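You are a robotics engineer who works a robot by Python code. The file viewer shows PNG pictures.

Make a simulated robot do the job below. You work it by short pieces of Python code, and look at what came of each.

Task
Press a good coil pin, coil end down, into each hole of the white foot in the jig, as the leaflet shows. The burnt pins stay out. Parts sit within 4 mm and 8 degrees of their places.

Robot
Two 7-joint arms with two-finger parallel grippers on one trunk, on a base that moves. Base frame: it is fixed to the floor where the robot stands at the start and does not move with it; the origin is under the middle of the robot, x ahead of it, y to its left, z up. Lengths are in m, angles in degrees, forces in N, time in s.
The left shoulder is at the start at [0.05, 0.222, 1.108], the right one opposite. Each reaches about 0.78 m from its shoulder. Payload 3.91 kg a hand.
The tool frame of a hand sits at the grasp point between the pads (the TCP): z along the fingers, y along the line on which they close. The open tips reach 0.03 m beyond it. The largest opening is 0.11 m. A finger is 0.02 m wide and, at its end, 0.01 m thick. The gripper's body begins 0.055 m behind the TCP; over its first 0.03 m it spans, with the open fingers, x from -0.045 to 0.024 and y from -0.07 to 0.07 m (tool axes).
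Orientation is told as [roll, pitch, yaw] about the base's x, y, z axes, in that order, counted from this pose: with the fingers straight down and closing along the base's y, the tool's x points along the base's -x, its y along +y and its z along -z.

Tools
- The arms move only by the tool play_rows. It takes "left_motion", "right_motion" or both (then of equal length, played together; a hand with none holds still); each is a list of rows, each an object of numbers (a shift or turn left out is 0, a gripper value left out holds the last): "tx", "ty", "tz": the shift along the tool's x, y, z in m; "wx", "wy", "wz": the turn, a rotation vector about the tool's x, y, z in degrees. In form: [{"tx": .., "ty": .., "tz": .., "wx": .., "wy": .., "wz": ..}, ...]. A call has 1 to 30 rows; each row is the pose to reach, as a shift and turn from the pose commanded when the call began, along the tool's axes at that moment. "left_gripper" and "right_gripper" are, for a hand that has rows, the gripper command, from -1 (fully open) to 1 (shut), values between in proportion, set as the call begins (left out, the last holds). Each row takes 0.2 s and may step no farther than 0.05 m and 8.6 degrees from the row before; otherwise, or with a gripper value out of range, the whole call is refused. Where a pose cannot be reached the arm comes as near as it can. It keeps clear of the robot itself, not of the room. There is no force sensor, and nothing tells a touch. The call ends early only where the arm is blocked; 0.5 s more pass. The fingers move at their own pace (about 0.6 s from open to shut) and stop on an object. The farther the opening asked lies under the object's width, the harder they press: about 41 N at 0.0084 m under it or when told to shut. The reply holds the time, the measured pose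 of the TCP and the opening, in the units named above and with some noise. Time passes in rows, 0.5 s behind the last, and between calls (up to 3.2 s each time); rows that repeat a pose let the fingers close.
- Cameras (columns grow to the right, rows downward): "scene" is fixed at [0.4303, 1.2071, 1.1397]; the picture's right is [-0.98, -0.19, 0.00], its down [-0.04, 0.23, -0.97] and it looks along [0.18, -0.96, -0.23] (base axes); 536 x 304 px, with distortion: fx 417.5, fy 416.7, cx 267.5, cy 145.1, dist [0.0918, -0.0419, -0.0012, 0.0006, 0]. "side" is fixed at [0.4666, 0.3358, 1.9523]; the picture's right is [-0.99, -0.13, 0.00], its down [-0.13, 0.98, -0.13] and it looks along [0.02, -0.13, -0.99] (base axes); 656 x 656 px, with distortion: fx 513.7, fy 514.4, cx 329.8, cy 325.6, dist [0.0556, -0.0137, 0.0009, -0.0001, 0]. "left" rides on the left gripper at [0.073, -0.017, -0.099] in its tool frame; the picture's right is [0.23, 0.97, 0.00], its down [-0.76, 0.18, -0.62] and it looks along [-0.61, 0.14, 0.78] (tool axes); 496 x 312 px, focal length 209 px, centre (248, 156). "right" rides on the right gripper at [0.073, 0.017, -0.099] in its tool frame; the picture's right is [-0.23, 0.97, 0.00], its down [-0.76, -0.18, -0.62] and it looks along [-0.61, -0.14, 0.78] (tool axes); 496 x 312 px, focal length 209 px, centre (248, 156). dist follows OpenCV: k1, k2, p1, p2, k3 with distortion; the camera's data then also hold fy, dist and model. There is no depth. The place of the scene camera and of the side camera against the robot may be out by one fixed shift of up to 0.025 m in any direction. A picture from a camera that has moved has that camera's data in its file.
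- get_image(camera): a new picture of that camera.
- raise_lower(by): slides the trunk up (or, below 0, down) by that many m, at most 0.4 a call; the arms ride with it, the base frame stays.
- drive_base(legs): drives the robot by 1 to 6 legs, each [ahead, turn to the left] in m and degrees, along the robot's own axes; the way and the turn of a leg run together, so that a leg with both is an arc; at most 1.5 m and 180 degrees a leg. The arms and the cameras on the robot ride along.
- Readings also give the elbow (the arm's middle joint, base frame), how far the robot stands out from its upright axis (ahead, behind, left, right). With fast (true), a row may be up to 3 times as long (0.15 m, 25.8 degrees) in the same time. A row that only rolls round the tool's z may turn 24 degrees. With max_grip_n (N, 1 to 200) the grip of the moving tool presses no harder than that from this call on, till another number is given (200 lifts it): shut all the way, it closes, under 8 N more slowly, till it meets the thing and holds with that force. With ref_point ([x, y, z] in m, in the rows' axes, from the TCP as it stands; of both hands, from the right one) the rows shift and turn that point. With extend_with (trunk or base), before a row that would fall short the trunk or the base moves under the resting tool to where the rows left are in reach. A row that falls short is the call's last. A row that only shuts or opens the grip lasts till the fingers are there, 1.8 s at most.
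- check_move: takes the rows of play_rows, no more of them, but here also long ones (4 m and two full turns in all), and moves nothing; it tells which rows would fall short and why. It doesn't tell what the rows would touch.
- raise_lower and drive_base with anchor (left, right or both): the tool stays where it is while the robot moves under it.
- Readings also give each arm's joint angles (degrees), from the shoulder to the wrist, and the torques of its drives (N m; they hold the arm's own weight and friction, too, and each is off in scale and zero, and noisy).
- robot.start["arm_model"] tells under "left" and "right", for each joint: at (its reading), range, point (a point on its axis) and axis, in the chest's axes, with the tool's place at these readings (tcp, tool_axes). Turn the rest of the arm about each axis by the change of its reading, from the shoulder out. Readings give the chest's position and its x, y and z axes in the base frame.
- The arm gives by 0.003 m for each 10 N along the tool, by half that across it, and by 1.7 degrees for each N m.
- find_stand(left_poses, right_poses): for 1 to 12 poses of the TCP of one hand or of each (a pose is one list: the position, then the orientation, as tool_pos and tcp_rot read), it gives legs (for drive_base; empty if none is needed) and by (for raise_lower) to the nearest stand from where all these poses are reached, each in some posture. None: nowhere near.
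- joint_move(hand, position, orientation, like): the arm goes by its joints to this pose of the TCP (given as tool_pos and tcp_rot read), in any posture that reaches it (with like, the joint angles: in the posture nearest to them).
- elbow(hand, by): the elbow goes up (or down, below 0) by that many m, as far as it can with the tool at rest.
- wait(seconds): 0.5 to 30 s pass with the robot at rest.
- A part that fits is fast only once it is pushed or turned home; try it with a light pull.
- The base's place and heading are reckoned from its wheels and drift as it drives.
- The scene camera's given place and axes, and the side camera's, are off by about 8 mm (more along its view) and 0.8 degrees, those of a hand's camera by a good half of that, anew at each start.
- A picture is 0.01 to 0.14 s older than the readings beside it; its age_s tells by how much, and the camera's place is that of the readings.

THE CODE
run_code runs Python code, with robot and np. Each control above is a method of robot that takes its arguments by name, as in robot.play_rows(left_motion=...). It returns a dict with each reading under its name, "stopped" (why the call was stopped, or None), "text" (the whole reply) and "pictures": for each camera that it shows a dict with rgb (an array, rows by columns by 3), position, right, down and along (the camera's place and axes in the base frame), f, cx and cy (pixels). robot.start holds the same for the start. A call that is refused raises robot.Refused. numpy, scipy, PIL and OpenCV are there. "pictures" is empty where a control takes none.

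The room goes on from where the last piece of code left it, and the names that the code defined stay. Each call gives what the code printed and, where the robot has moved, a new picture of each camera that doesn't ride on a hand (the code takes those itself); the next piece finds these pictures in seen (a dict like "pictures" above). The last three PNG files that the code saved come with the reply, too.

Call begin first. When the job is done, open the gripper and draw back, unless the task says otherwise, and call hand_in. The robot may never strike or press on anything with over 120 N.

Request:
begin()

```text
The code runs in /workdir/runs/start0.
time_s: 0.0
left_tool_pos: [0.3826, 0.1269, 1.0544]
left_tcp_rot: [0.0, 0.1, -0.1]
left_finger_gap: 0.1101
left_joint angles: [97.8, 37.0, -72.5, 109.3, -76.2, 108.6, -104.4]
left_joint torques: [14.2, -0.33, 4.78, -0.85, -0.01, -0.12, -0.18]
left_elbow: [0.2942, 0.3885, 1.1493]
right_tool_pos: [0.2926, -0.1751, 1.137]
right_tcp_rot: [0.1, 0.1, 0.0]
right_finger_gap: 0.1099
right_joint angles: [111.4, 47.3, -65.6, 119.3, -54.6, 115.2, -96.5]
right_joint torques: [7.9, -1.22, 3.59, -2.5, 0.08, -0.05, 0.13]
right_elbow: [0.2459, -0.4299, 1.1951]
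trunk travel left (down, up): [-0.35, 0.132]
robot x, y, heading: [0.0016, -0.0003, 0.0]
stands out: [0.428, 0.293, 0.451, 0.496]
chest position: [0.0008, -0.0002, 1.107]
chest axes: [[1.0, 0.0, 0.0], [0.0, 1.0, 0.0], [0.0, 0.0, 1.0]]
at 0 s; pictures: scene, side
```

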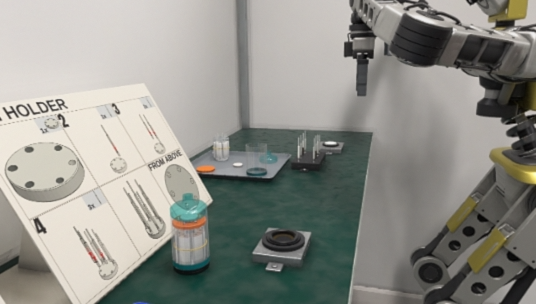

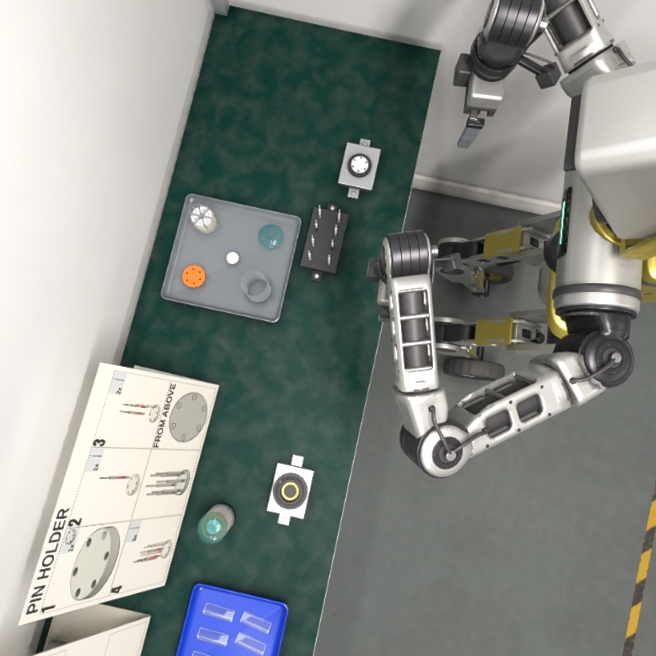

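```python
from PIL import Image
import cv2, json
print(robot.start.keys())
print(robot.start['arm_model'])
def save(a,name,scale=1,crop=None):
    if isinstance(a,dict): a=a['rgb']
    if crop is not None:
        x0,y0,x1,y1=crop; a=a[y0:y1,x0:x1]
    a=cv2.resize(np.ascontiguousarray(a),None,fx=scale,fy=scale,interpolation=cv2.INTER_CUBIC)
    Image.fromarray(a).save(name)
P=robot.start['pictures']
for k,v in P.items(): print(k,{a:b for a,b in v.items() if a!='rgb'})
save(P['scene'],'a.png',4,(0,70,260,304))
save(P['side'],'b.png',5,(150,120,400,340))
save(P['side'],'c.png',3,(0,340,330,656))
```

```text
dict_keys(['stopped', 'text', 'time_s', 'left_tool_pos', 'left_tcp_rot', 'left_finger_gap', 'left_joint angles', 'left_joint torques', 'left_elbow', 'right_tool_pos', 'right_tcp_rot', 'right_finger_gap', 'right_joint angles', 'right_joint torques', 'right_elbow', 'trunk travel left (down, up)', 'robot x, y, heading', 'stands out', 'chest position', 'chest axes', 'pictures', 'arm_model'])
{'left': {'at': [97.81, 36.96, -72.49, 109.27, -76.19, 108.58, -104.44], 'range': [[-66.0, 170.0], [-23.0, 147.0], [-147.0, 147.0], [2.0, 144.0], [-164.0, 164.0], [-115.0, 115.0], [-172.0, 172.0]], 'point': [[0.05, 0.1578, 0.0], [0.05, 0.2222, 0.0], [0.1207, 0.2759, 0.0097], [0.2962, 0.3859, 0.0398], [0.3364, 0.3076, 0.0738], [0.3826, 0.1279, 0.1362], [0.3827, 0.1279, 0.0812]], 'axis': [[0.0, -1.0, 0.0], [-0.1358, 0.0, 0.9907], [-0.7917, -0.6012, -0.1085], [0.3087, -0.2404, -0.9203], [-0.2363, 0.9178, -0.319], [0.9684, 0.2494, 0.0004], [-0.0005, 0.0004, 1.0]], 'slides': [False, False, False, False, False, False, False], 'tcp': [0.3827, 0.1278, -0.0538], 'tool_axes': [[-1.0, -0.0001, -0.0005], [-0.0001, 1.0, -0.0004], [0.0005, -0.0004, -1.0]]}, 'right': {'at': [111.35, 47.3, -65.62, 119.35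, -54.62, 115.16, -96.48], 'range': [[-66.0, 170.0], [-23.0, 147.0], [-147.0, 147.0], [2.0, 144.0], [-164.0, 164.0], [-115.0, 115.0], [-172.0, 172.0]], 'point': [[0.05, -0.1578, 0.0], [0.05, -0.2222, 0.0], [0.1064, -0.2879, 0.022], [0.2474, -0.4286, 0.086], [0.2726, -0.3525, 0.1358], [0.2927, -0.1765, 0.2194], [0.2927, -0.1765, 0.1644]], 'axis': [[0.0, -1.0, 0.0], [0.3641, 0.0, -0.9314], [0.6316, -0.7349, 0.2469], [-0.6142, -0.28, 0.7378], [0.1028, 0.8986, 0.4266], [-0.9936, 0.1133, 0.0007], [-0.0005, 0.0016, -1.0]], 'slides': [False, False, False, False, False, False, False], 'tcp': [0.2926, -0.1763, 0.0294], 'tool_axes': [[-1.0, 0.0005, 0.0005], [0.0005, 1.0, 0.0016], [-0.0005, 0.0016, -1.0]]}}
scene {'position': array([0.4303, 1.2071, 1.1397]), 'right': array([-0.9826, -0.1859,  0.    ]), 'down': array([-0.0433,  0.2287, -0.9725]), 'along': array([ 0.1808, -0.9556, -0.2328]), 'f': 417.5, 'cx': 267.5, 'cy': 145.1, 'fy': 416.7, 'dist': array([ 0.0918, -0.0419, -0.0012,  0.0006,  0.    ]), 'model': 'radial', 'age_s': 0.111}
right {'position': array([ 0.22  , -0.1587,  1.2349]), 'right': array([0.2283, 0.9736, 0.0023]), 'down': array([ 0.7616, -0.18  ,  0.6225]), 'along': array([ 0.6065, -0.1404, -0.7827]), 'f': 208.6, 'cx': 248.0, 'cy': 156.0, 'age_s': 0.1}
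left {'position': array([0.3098, 0.1116, 1.1545]), 'right': array([-0.2285,  0.9735, -0.0013]), 'down': array([0.7609, 0.1794, 0.6236]), 'along': array([ 0.6074,  0.1415, -0.7817]), 'f': 208.6, 'cx': 248.0, 'cy': 156.0, 'age_s': 0.113}
side {'position': array([0.4666, 0.3358, 1.9523]), 'right': array([-0.9914, -0.1307,  0.    ]), 'down': array([-0.1297,  0.9834, -0.1265]), 'along': array([ 0.0165, -0.1255, -0.992 ]), 'f': 513.7, 'cx': 329.8, 'cy': 325.6, 'fy': 514.4, 'dist': array([ 0.0556, -0.0137,  0.0009, -0.0001,  0.    ]), 'model': 'radial', 'age_s': 0.109}
at 0 s; pictures: a.png, b.png, c.png
```

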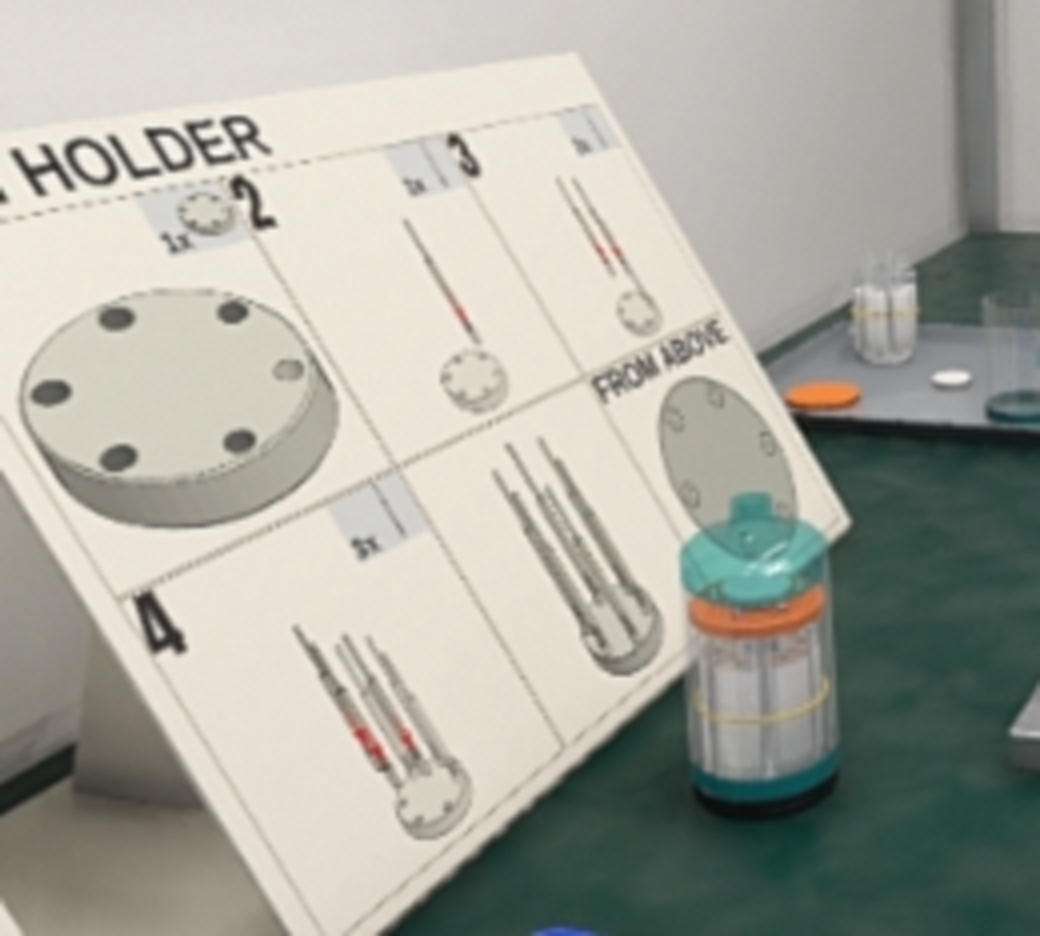

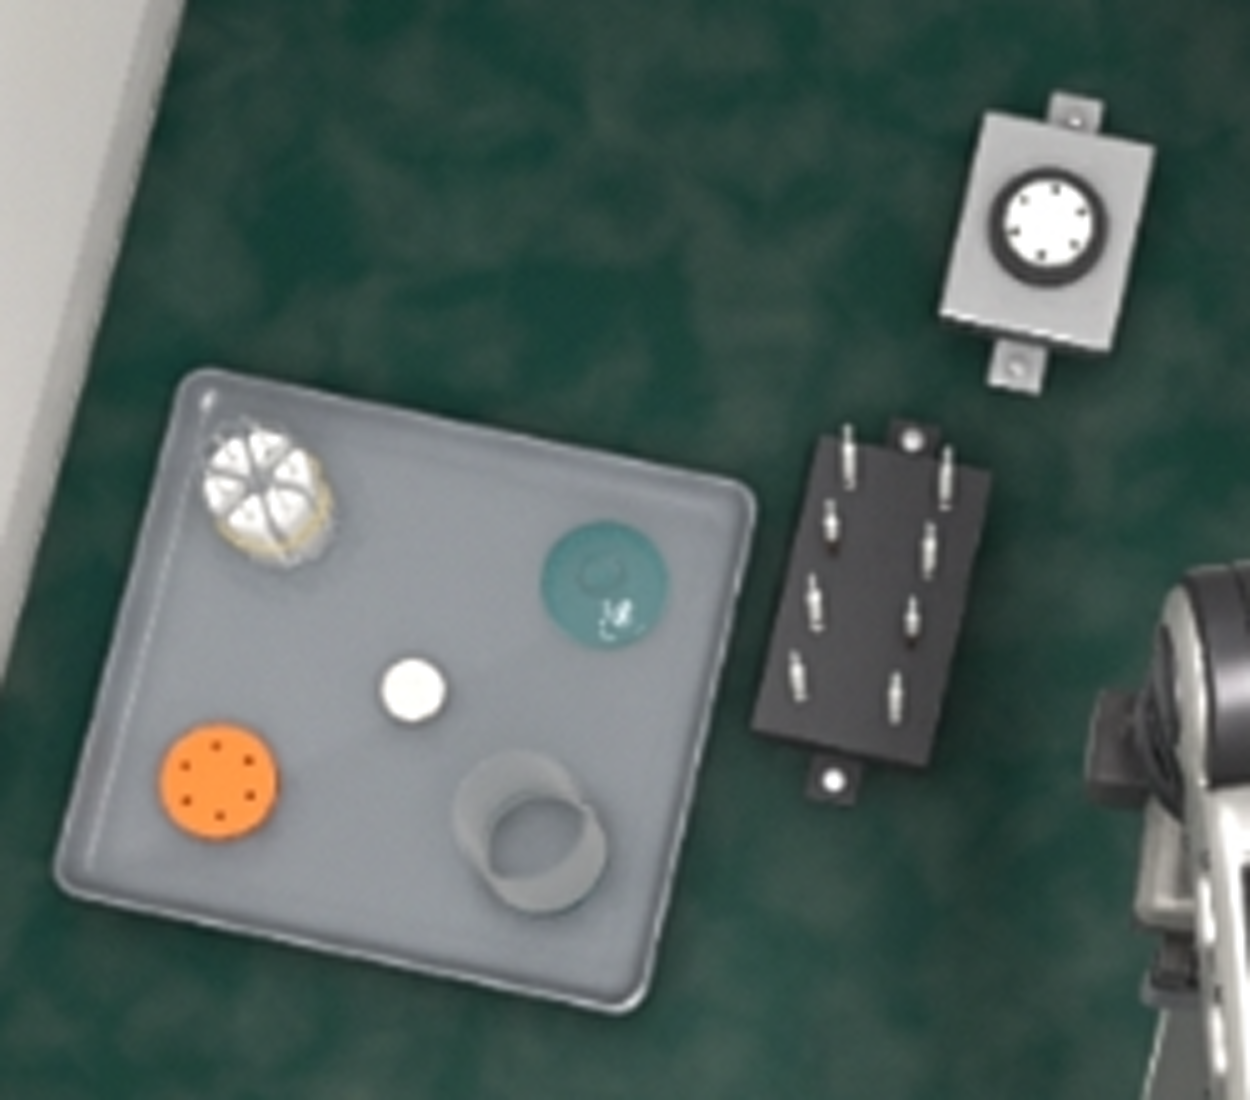

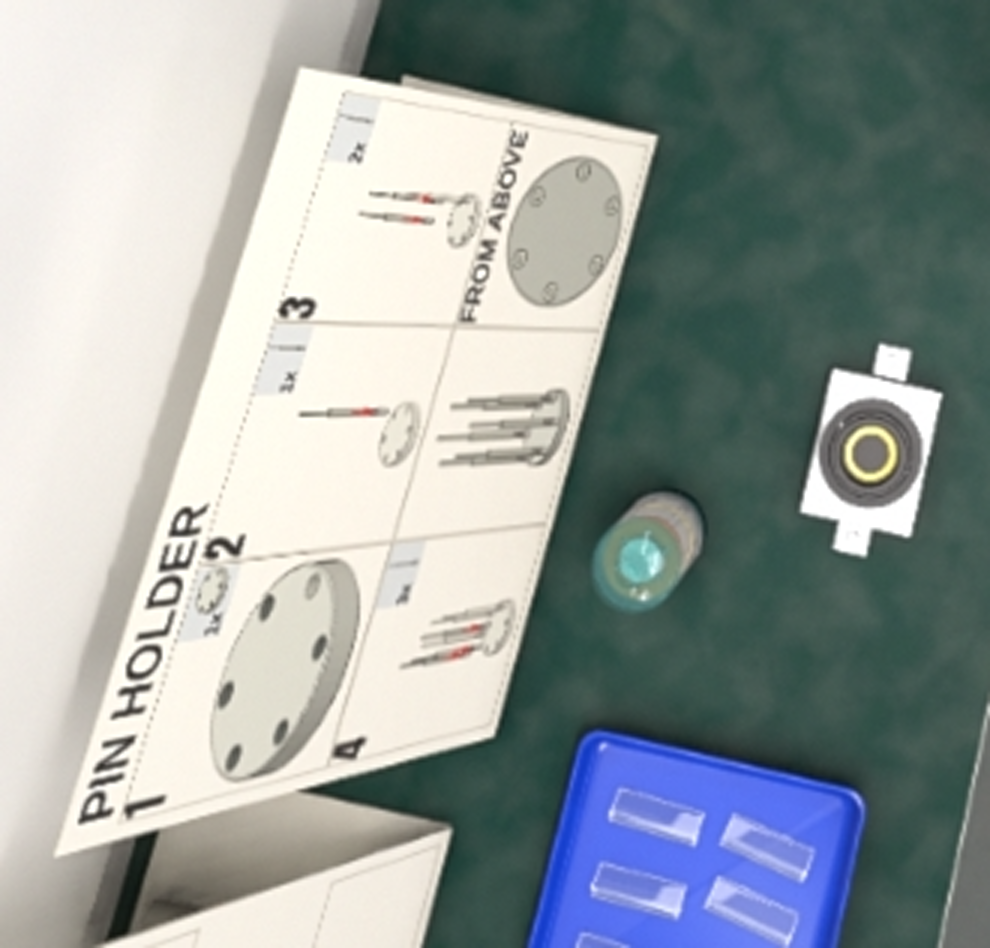

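```python
save(P['scene'],'a.png',8,(230,110,370,190))
save(P['left'],'b.png',2)
save(P['right'],'c.png',2)
```

```text
at 0 s; pictures: a.png, b.png, c.png
```

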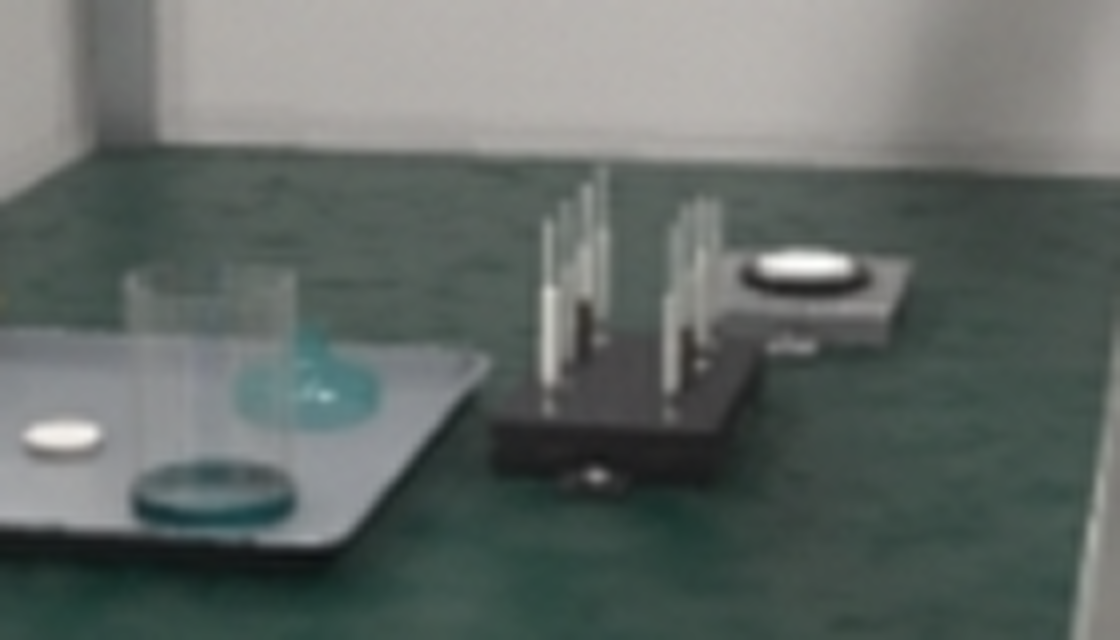

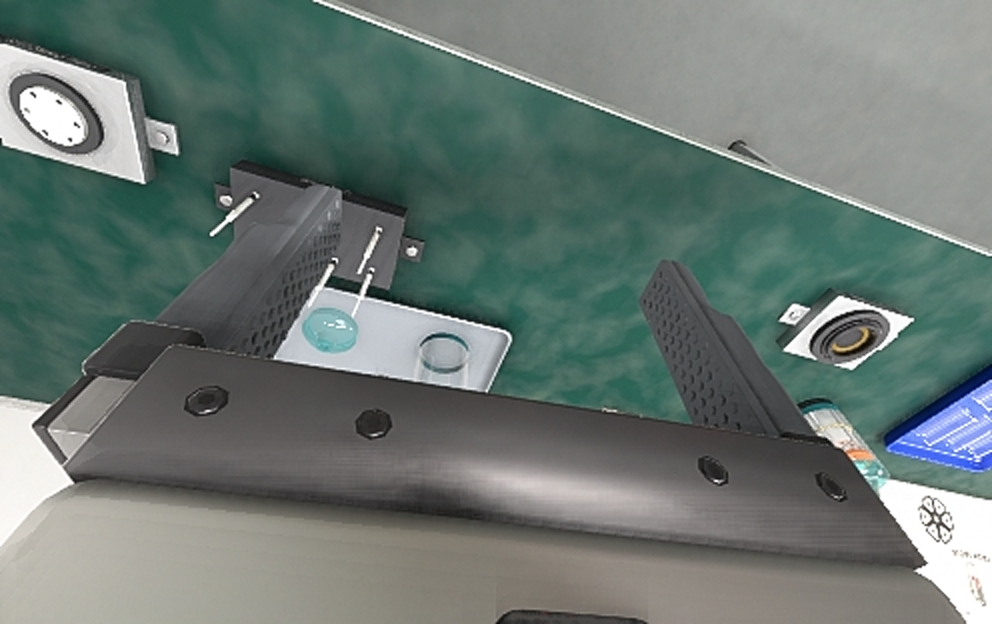

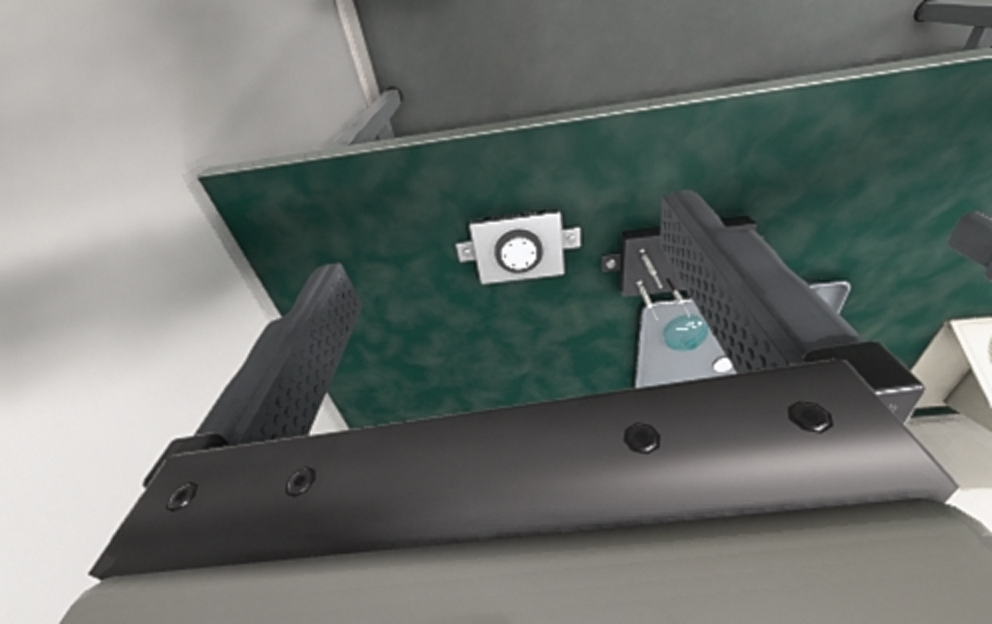

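```python
from scipy.spatial.transform import Rotation as Rot
np.set_printoptions(precision=4,suppress=True,linewidth=160)
def ray(p,u,v):
    fx=p['f']; fy=p.get('fy',fx)
    if 'dist' in p:
        K=np.array([[fx,0,p['cx']],[0,fy,p['cy']],[0,0,1]])
        x,y=cv2.undistortPoints(np.array([[[u,v]]],float),K,np.array(p['dist']))[0,0]
    else: x=(u-p['cx'])/fx; y=(v-p['cy'])/fy
    d=np.array(p['along'])+x*np.array(p['right'])+y*np.array(p['down'])
    return np.array(p['position']),d/np.linalg.norm(d)
def proj(p,X):
    X=np.array(X,float); d=X-np.array(p['position'])
    x=d@p['right']/(d@p['along']); y=d@p['down']/(d@p['along'])
    if 'dist' in p:
        k1,k2,p1,p2,k3=p['dist']; r=x*x+y*y; s=1+k1*r+k2*r*r+k3*r**3
        x,y=x*s+2*p1*x*y+p2*(r+2*x*x), y*s+p1*(r+2*y*y)+2*p2*x*y
    return np.stack([p['cx']+p['f']*x,p['cy']+p.get('fy',p['f'])*y],-1)
def tri(rays):
    A=np.zeros((3,3));b=np.zeros(3)
    for o,d in rays:
        M=np.eye(3)-np.outer(d,d);A+=M;b+=M@o
    X=np.linalg.solve(A,b)
    return X,[np.linalg.norm(np.cross(X-o,d)) for o,d in rays]
def onz(p,u,v,z):
    o,d=ray(p,u,v); return o+d*(z-o[2])/d[2]
foot=dict(side=(150+1049/5,120+222/5),scene=(230+806/8,110+265/8),left=(53/2,114/2),right=(519/2,254/2))
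print(tri([ray(P[k],*foot[k]) for k in foot]))
print(tri([ray(P[k],*foot[k]) for k in ['left','right']]))
print(tri([ray(P[k],*foot[k]) for k in ['side','scene']]))
screw=dict(side=(150+833/5,120+779/5),scene=(230+595/8,110+476/8),left=(412/2,251/2))
print(tri([ray(P[k],*screw[k]) for k in screw]))
screw=dict(side=(150+912/5,120+440/5),left=(226/2,201/2),right=(611/2,264/2))
print(tri([ray(P[k],*screw[k]) for k in screw]))
```

```text
(array([ 0.4682, -0.1907,  0.8159]), [np.float64(0.002911573513616172), np.float64(0.00818474031173231), np.float64(0.006677668508120761), np.float64(0.002354773249568967)])
(array([ 0.4603, -0.1876,  0.8258]), [np.float64(0.0011005790101739621), np.float64(0.0011005790101739777)])
(array([ 0.4711, -0.1885,  0.8164]), [np.float64(0.005273272650270001), np.float64(0.0052732726502700234)])
(array([0.5337, 0.0791, 0.7976]), [np.float64(0.0028687850863770873), np.float64(0.004539029526461986), np.float64(0.001916768706584208)])
(array([ 0.5144, -0.0841,  0.8041]), [np.float64(0.002253973829489468), np.float64(0.0025193651706115505), np.float64(0.0008166073752674317)])
at 0 s; pictures: none, as the robot has not moved
```

```python
R0=np.diag([-1.,1,-1])
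def Rof(rpy): return Rot.from_euler('xyz',rpy,degrees=True).as_matrix()@R0
def rpyof(R): return Rot.from_matrix(R@R0).as_euler('xyz',degrees=True)
print(tri([ray(P['side'],187,417),ray(P['scene'],181,186)]))
print(tri([ray(P['side'],219,385),ray(P['scene'],213,200)]))
print(tri([ray(P['side'],100,363),ray(P['scene'],144,83)]))
print(tri([ray(P['side'],95,563),ray(P['scene'],44,168)]))
print(tri([ray(P['side'],213,527),ray(P['scene'],188,194)]))
r=robot.get_image(camera='left'); print(r.keys()); print(r['text'])
import inspect
print([a for a in dir(robot) if not a.startswith('_')])
```

```text
(array([0.7585, 0.4276, 0.8537]), [np.float64(0.0021628580103696163), np.float64(0.002162858010369498)])
(array([0.7148, 0.3543, 0.7983]), [np.float64(0.0021349171744814636), np.float64(0.0021349171744813734)])
(array([0.8686, 0.3394, 1.0559]), [np.float64(0.002664992062664596), np.float64(0.002664992062664415)])
(array([0.8479, 0.6929, 0.9651]), [np.float64(0.0035777912704751803), np.float64(0.003577791270475463)])
(array([0.6613, 0.6221, 0.912 ]), [np.float64(0.005826173395080868), np.float64(0.0058261733950805885)])
dict_keys(['stopped', 'text', 'taken', 'pictures'])
taken
['Refused', 'start']
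at 0 s; pictures: none, as the robot has not moved
```

```python
cmd={h:[np.array(robot.start[h+'_tool_pos'],float),Rof(robot.start[h+'_tcp_rot'])] for h in ('left','right')}
last=robot.start
def mkrows(h,way,step=0.04,astep=7.0,minrows=1):
    # way: list of (pos,R); rows relative to commanded pose
    p0,Ra=cmd[h]; rows=[]; pp,Rp=p0,Ra; poses=[]
    for p,R in way:
        p=np.array(p,float); rv=Rot.from_matrix(Rp.T@R).as_rotvec()
        n=max(minrows,int(np.ceil(np.linalg.norm(p-pp)/step-1e-9)),int(np.ceil(np.degrees(np.linalg.norm(rv))/astep-1e-9)))
        for i in range(1,n+1):
            s=i/n; poses.append((pp+(p-pp)*s,Rp@Rot.from_rotvec(rv*s).as_matrix()))
        pp,Rp=p,R
    return poses
def torows(h,poses):
    p0,Ra=cmd[h]; rows=[]
    for p,R in poses:
        t=Ra.T@(p-p0); w=Rot.from_matrix(Ra.T@R).as_rotvec(degrees=True)
        rows.append(dict(tx=float(t[0]),ty=float(t[1]),tz=float(t[2]),wx=float(w[0]),wy=float(w[1]),wz=float(w[2])))
    return rows
def show(r,h):
    print(h,'t',r['time_s'],'pos',r[h+'_tool_pos'],'rot',r[h+'_tcp_rot'],'gap',r[h+'_finger_gap'],'q',r[h+'_joint angles'],'chest z',r['chest position'][2],'| stopped',r['stopped'])
def go(h,p=None,R=None,grip=None,step=0.04,astep=7.0,hold=0,way=None,quiet=False,**kw):
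    global last
    if way is None:
        if p is None: p=cmd[h][0]
        if R is None: R=cmd[h][1]
        way=[(p,R)]
    way=[(a,Rof(b) if np.shape(b)==(3,) else b) for a,b in way]
    poses=mkrows(h,way,step,astep); poses+= [poses[-1]]*hold
    while poses:
        ch,poses=poses[:30],poses[30:]
        args={h+'_motion':torows(h,ch)}
        if grip is not None: args[h+'_gripper']=float(grip)
        r=robot.play_rows(**args,**kw); last=r
        if r['stopped']:
            print('STOPPED',r['text']); cmd[h]=[np.array(r[h+'_tool_pos'],float),Rof(r[h+'_tcp_rot'])]; return r
        cmd[h]=[ch[-1][0].copy(),ch[-1][1].copy()]
    if not quiet: show(r,h)
    return r
def chk(h,p,R):
    R=Rof(R) if np.shape(R)==(3,) else R
    r=robot.check_move(**{h+'_motion':torows(h,mkrows(h,[(p,R)],0.05,8.5)[:30])}); print(r['text']); return r
def img(c): return robot.get_image(camera=c)['pictures'][c]
chk('left',[0.64,0.50,1.05],[0,-35,10])
```

```text
left hand would fall short: row 10 (row 10: joint 7 at its end (1 is at the shoulder); short by 0.008 m and 0.0 degrees; another posture of the arm reaches the last pose; with extend_with the robot looks for a place from which the rows are in reach)
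at 0 s; pictures: scene, side
```

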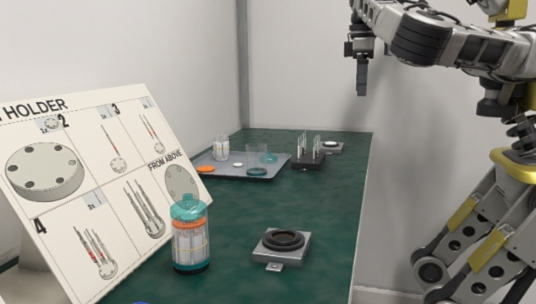

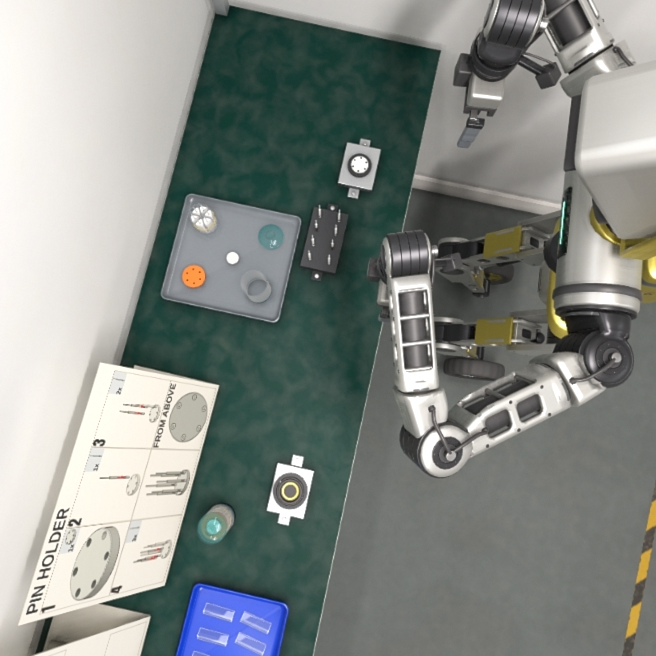

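```python
AM=robot.start['arm_model']
def fk(h,q,chest=None,pts=False):
    m=AM[h]; R=np.eye(3); t=np.zeros(3); J=[]
    for i in range(7):
        a=np.array(m['axis'][i]); a/=np.linalg.norm(a); p=np.array(m['point'][i])
        J.append((R@p+t,R@a))
        Ri=Rot.from_rotvec(a*np.radians(q[i]-m['at'][i])).as_matrix()
        t=t+R@(p-Ri@p); R=R@Ri
    c=np.array(last['chest position'] if chest is None else chest)
    pos=R@np.array(m['tcp'])+t+c; RR=R@np.array(m['tool_axes']).T
    if pts: return pos,RR,[(a+c,b) for a,b in J]
    return pos,RR
print(fk('left',robot.start['left_joint angles']))
for p,R in [([0.62,0.48,1.05],[0,-35,20]),([0.62,0.48,1.05],[0,-35,0]),([0.58,0.46,1.05],[0,-35,15]),([0.62,0.48,1.05],[0,-25,20])]:
    chk('left',p,R)
```

```text
(array([0.3835, 0.1279, 1.0531]), array([[-1.    , -0.0011,  0.0004],
       [-0.0011,  1.    ,  0.0002],
       [-0.0004,  0.0002, -1.    ]]))
every row is in reach
left hand would fall short: row 9 (row 9: joint 7 at its end (1 is at the shoulder); short by 0.036 m and 3.0 degrees; another posture of the arm reaches the last pose; with extend_with the robot looks for a place from which the rows are in reach)
every row is in reach
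every row is in reach
at 0 s; pictures: scene, side
```

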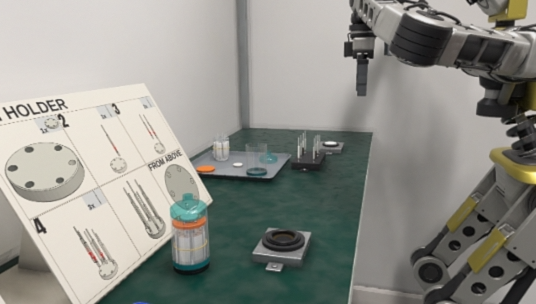

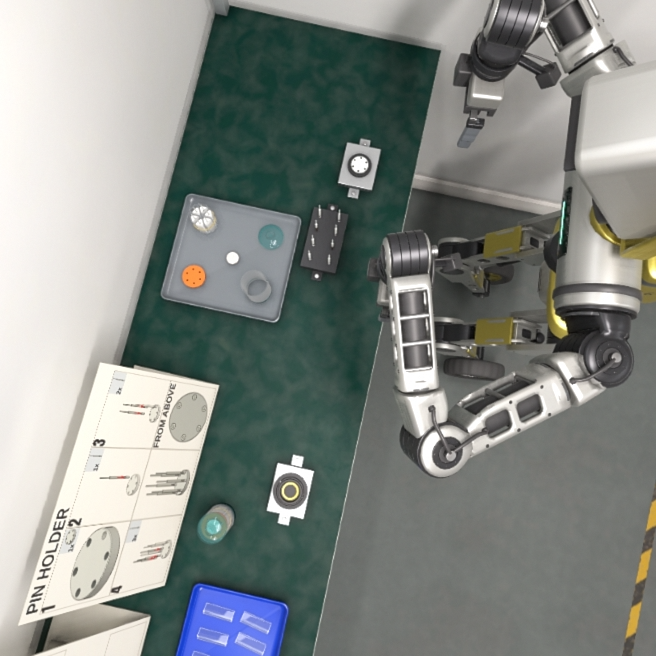

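```python
go('left',[0.62,0.48,1.05],[0,-35,20])
p=img('left'); save(p,'a.png',3)
```

```text
left t 2.9 pos [0.62, 0.4807, 1.0495] rot [0.2, -34.8, 19.7] gap 0.1101 q [98.2, 54.2, -83.2, 60.1, -107.9, 72.6, -153.8] chest z 1.1054 | stopped None
at 3 s; pictures: scene, side, a.png
```

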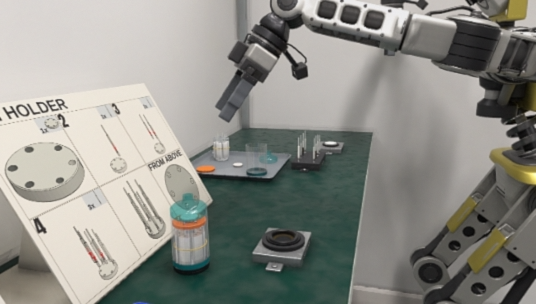

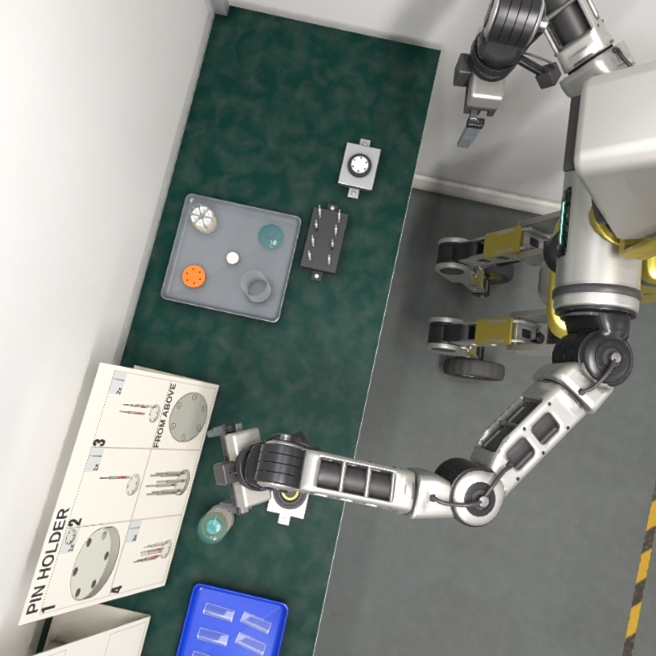

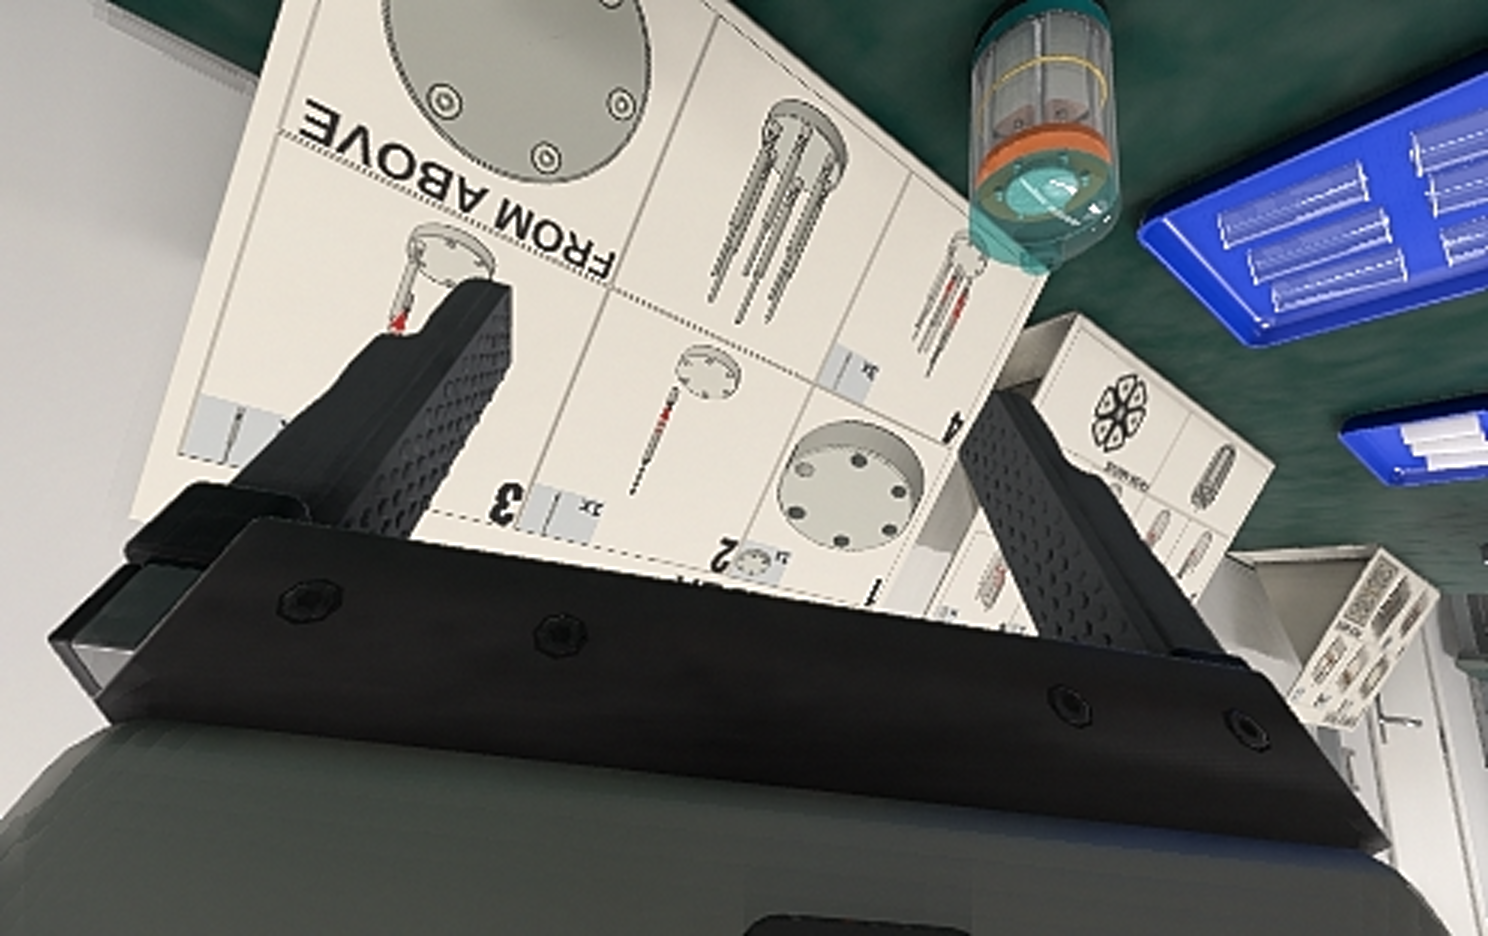

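```python
pl1=p
go('left',[0.65,0.42,1.06],[0,-38,8])
p=img('left'); pl2=p
Image.fromarray(cv2.resize(p['rgb'][0:200,60:420][::-1,::-1].copy(),None,fx=4,fy=4,interpolation=cv2.INTER_CUBIC)).save('a.png')
```

```text
left t 3.7 pos [0.6513, 0.4209, 1.0594] rot [0.1, -38.1, 7.9] gap 0.1101 q [97.4, 49.3, -81.3, 59.7, -105.2, 68.6, -161.0] chest z 1.1054 | stopped None
at 4 s; pictures: scene, side, a.png
```

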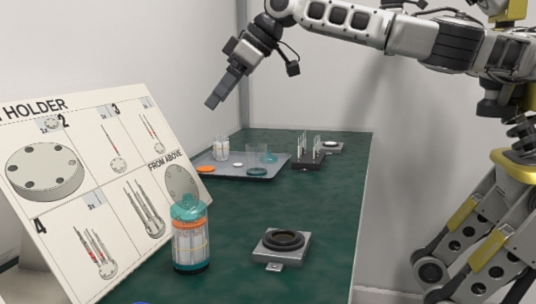

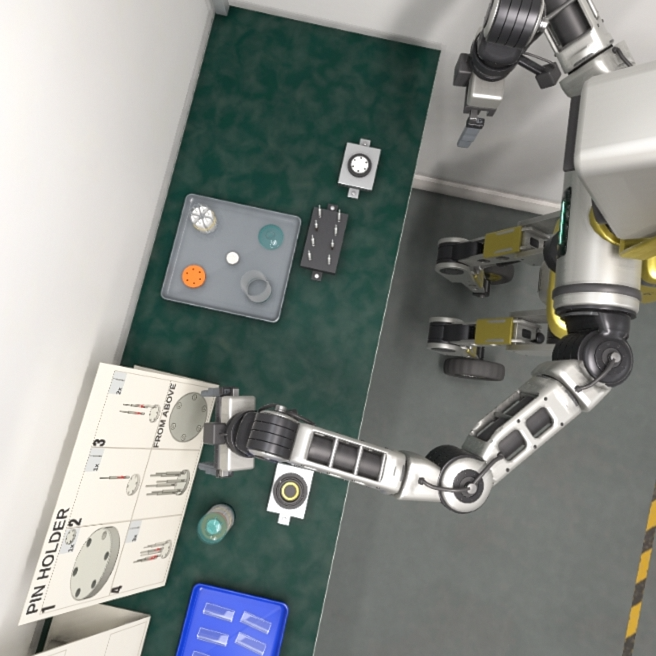

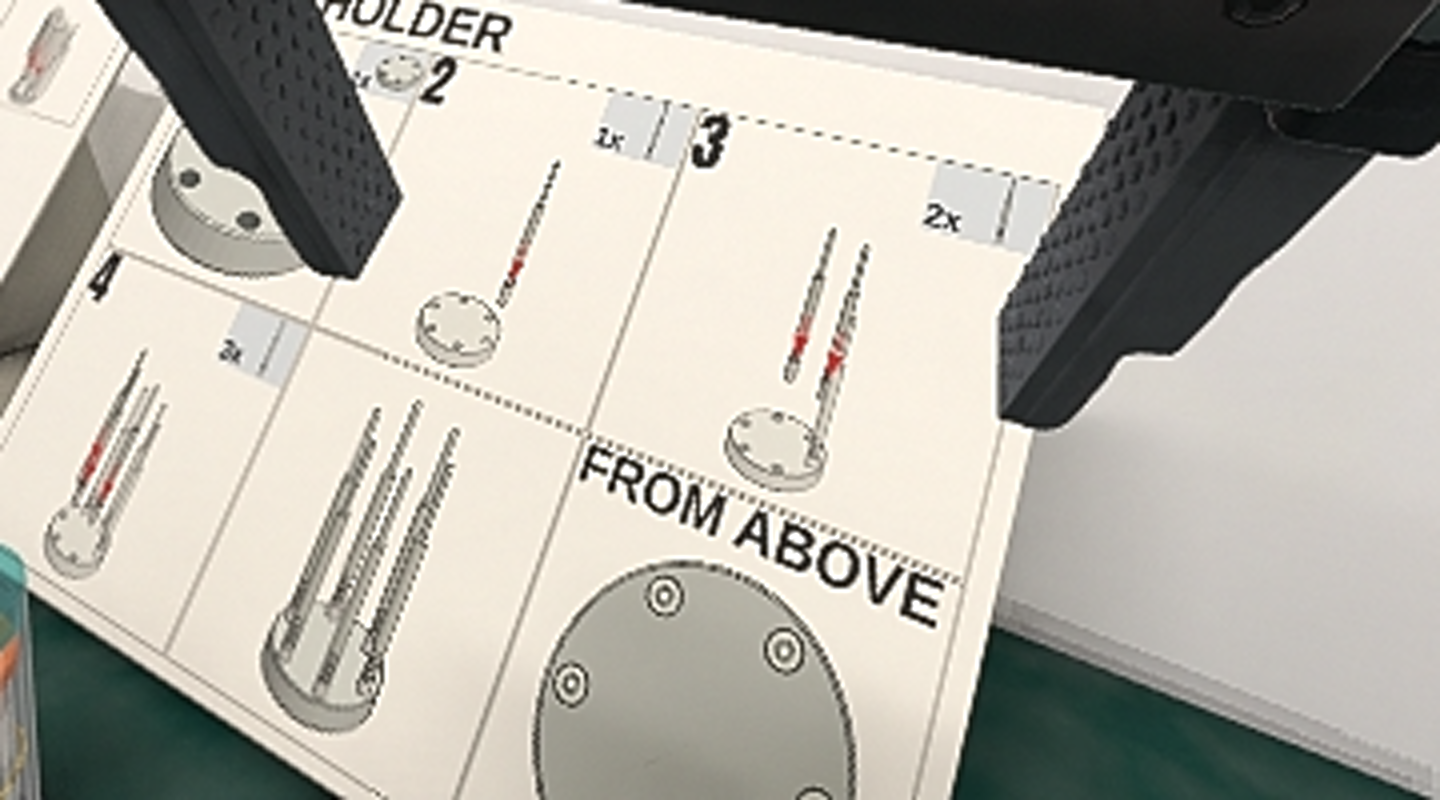

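```python
go('left',way=[([0.50,0.20,1.05],[0,-25,0]),([0.47,0.01,0.97],[0,-25,0])])
p=img('left'); save(p,'a.png',4,(60,0,420,200))
```

```text
left t 6.8 pos [0.471, 0.0112, 0.9723] rot [-0.1, -25.2, 0.6] gap 0.1101 q [95.7, 17.7, -89.1, 101.1, -109.3, 88.7, -96.0] chest z 1.1049 | stopped None
at 7 s; pictures: scene, side, a.png
```

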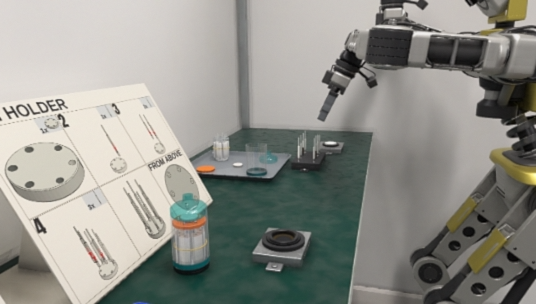

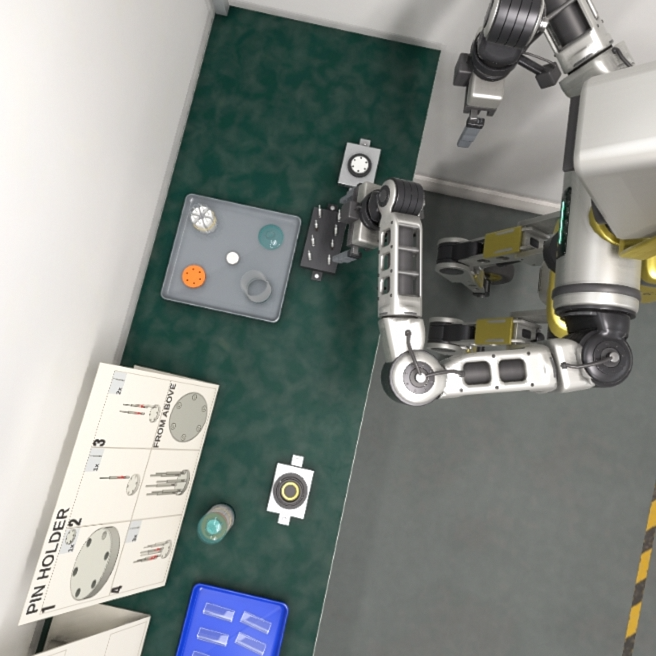

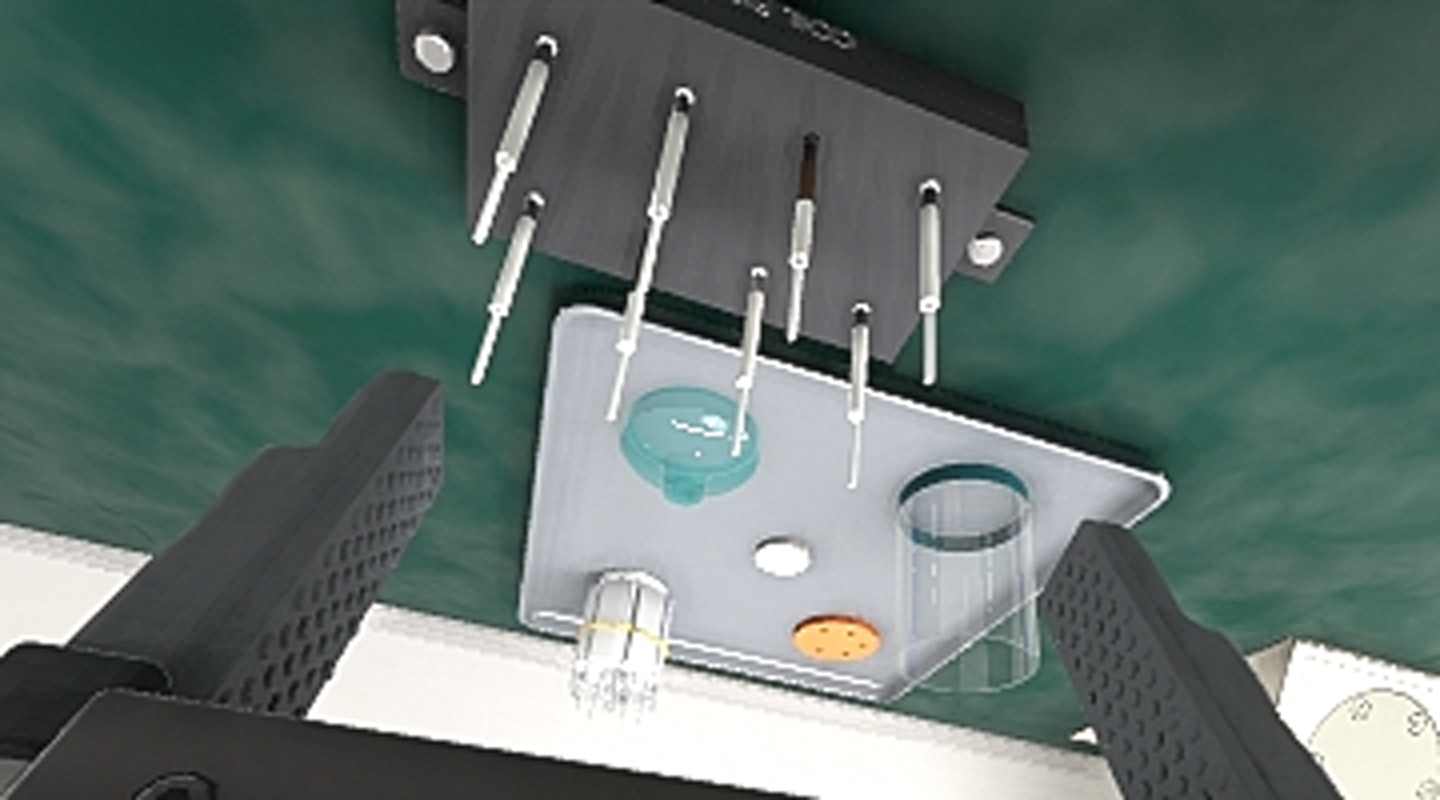

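```python
def shot(c,n=4):
    ps=[img(c) for _ in range(n)]
    q=dict(ps[0]); q['f32']=np.mean([a['rgb'].astype(np.float32) for a in ps],0); q['rgb']=q['f32'].round().astype(np.uint8)
    for k in ('position','right','down','along'): q[k]=np.mean([a[k] for a in ps],0)
    q['sd']=np.std([a['position'] for a in ps],0)
    if c in cmd: q['cmd']=[cmd[c][0].copy(),cmd[c][1].copy()]
    return q
for i in range(5):
    a=img('left'); print(a['position'],a['along'],a['age_s'])
for i in range(3):
    r=robot.wait(seconds=0.5); show(r,'left'); a=img('left'); print(a['position'],a['along'],a['age_s'])
print(cmd['left'][0],rpyof(cmd['left'][1]))
L=[shot('left')]
go('left',[0.47,-0.025,0.93],[0,-25,0])
L.append(shot('left')); save(L[-1],'a.png',5,(90,0,390,160))
```

```text
[ 0.3639 -0.0065  1.0317] [ 0.8812  0.1474 -0.4491] 0.118
[ 0.3639 -0.0065  1.0317] [ 0.8812  0.1474 -0.4491] 0.118
[ 0.3639 -0.0065  1.0317] [ 0.8812  0.1474 -0.4491] 0.118
[ 0.3639 -0.0065  1.0317] [ 0.8812  0.1474 -0.4491] 0.118
[ 0.3639 -0.0065  1.0317] [ 0.8812  0.1474 -0.4491] 0.118
left t 7.3 pos [0.4707, 0.0114, 0.9723] rot [-0.2, -25.2, 0.5] gap 0.1101 q [95.6, 17.8, -89.1, 101.3, -109.3, 88.6, -96.1] chest z 1.1049 | stopped None
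[ 0.3632 -0.0067  1.0293] [ 0.8818  0.1443 -0.449 ] 0.096
left t 7.8 pos [0.4707, 0.0115, 0.9723] rot [-0.2, -25.2, 0.5] gap 0.1101 q [95.6, 17.9, -89.1, 101.3, -109.3, 88.6, -96.1] chest z 1.1049 | stopped None
[ 0.3632 -0.0066  1.0294] [ 0.8817  0.1444 -0.4491] 0.107
left t 8.3 pos [0.4707, 0.0115, 0.9723] rot [-0.2, -25.2, 0.5] gap 0.1101 q [95.6, 17.9, -89.1, 101.3, -109.3, 88.6, -96.1] chest z 1.1049 | stopped None
[ 0.3633 -0.0065  1.0294] [ 0.8818  0.1445 -0.449 ] 0.117
[0.47 0.01 0.97] [  0. -25.   0.]
left t 9.1 pos [0.471, -0.0247, 0.9301] rot [-0.1, -25.2, 0.5] gap 0.1101 q [91.7, 11.0, -92.6, 96.3, -113.8, 85.8, -92.9] chest z 1.1049 | stopped None
at 9 s; pictures: scene, side, a.png
```

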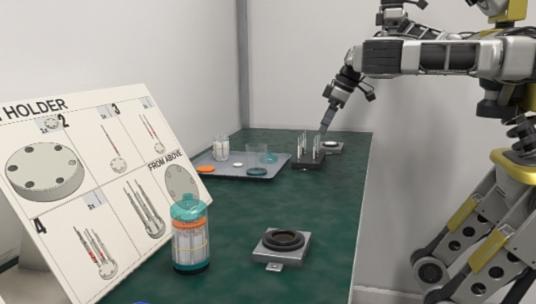

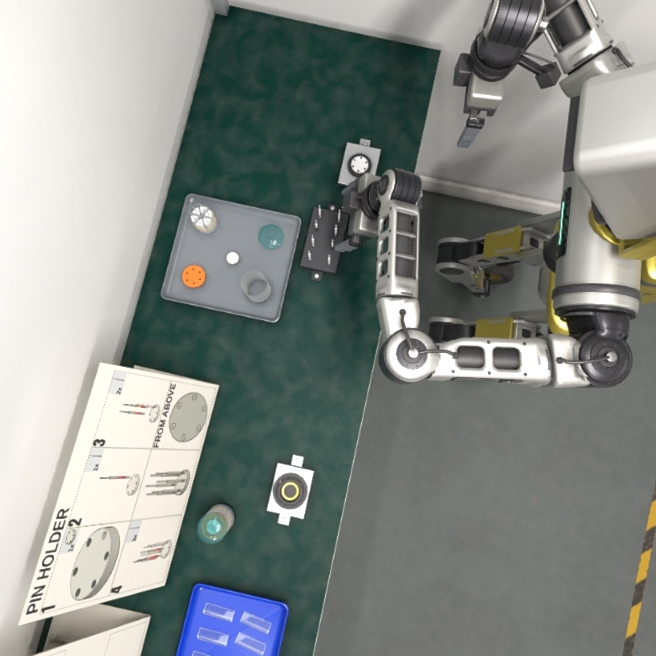

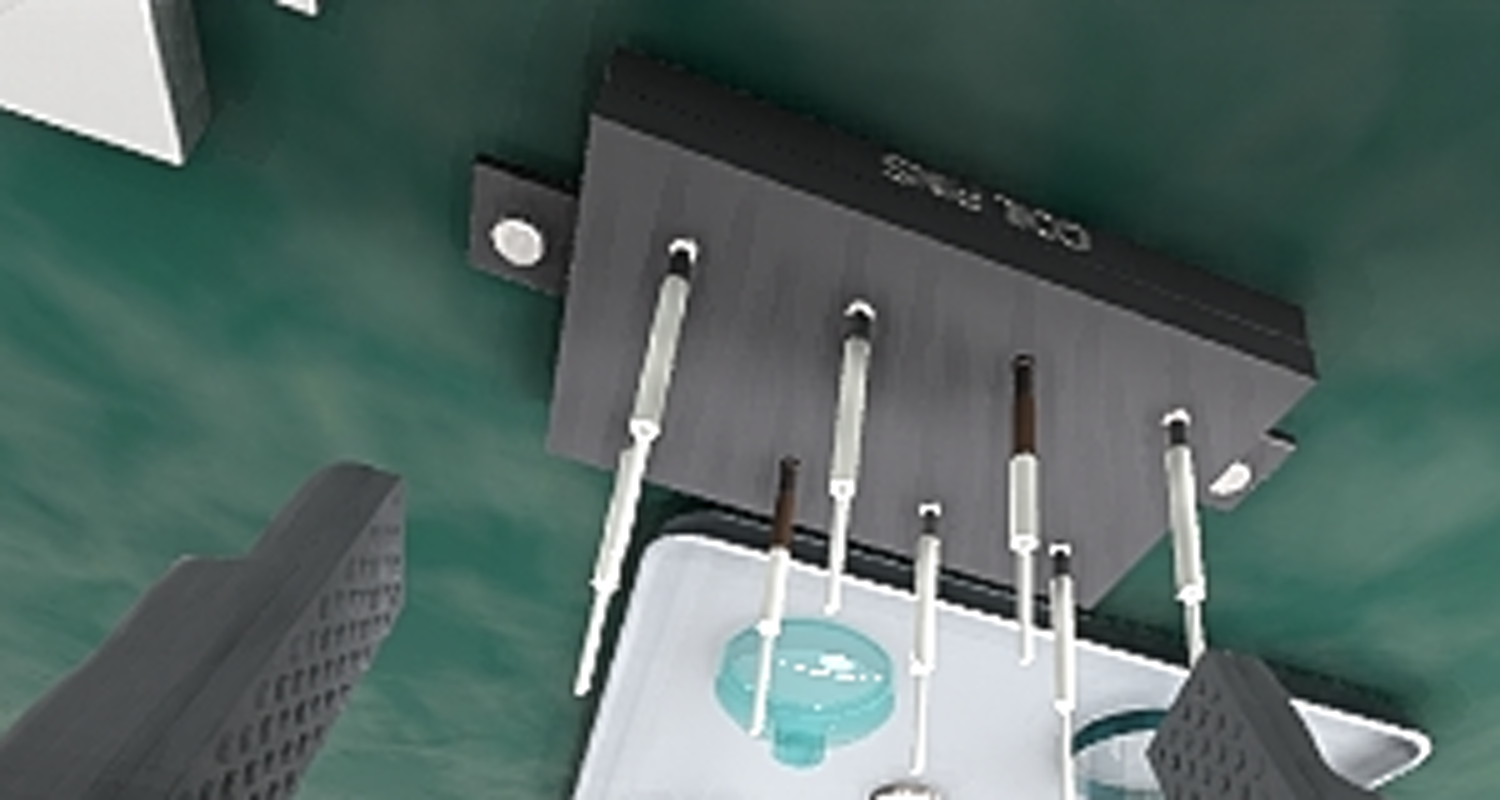

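```python
a=img('left');b=img('left');print(np.abs(a['rgb'].astype(int)-b['rgb']).mean())
go('left',way=[([0.44,0.0,0.99],[0,-25,0]),([0.42,0.22,1.02],[0,-25,0])])
go('right',way=[([0.44,-0.19,1.05],[0,0,0]),([0.465,-0.19,0.92],[0,0,0])])
p=shot('right'); save(p,'a.png',3); save(p,'b.png',10,(210,40,330,140))
```

```text
1.6706299972429004
left t 11.1 pos [0.421, 0.2214, 1.0241] rot [-0.2, -25.3, 0.3] gap 0.1101 q [99.1, 60.9, -80.6, 125.5, -99.0, 90.4, -115.8] chest z 1.1049 | stopped None
right t 13.3 pos [0.4665, -0.1944, 0.9204] rot [0.1, 0.2, 0.0] gap 0.1099 q [94.8, 43.4, -95.8, 97.1, -86.7, 87.2, -126.6] chest z 1.1071 | stopped None
at 13 s; pictures: scene, side, a.png, b.png
```

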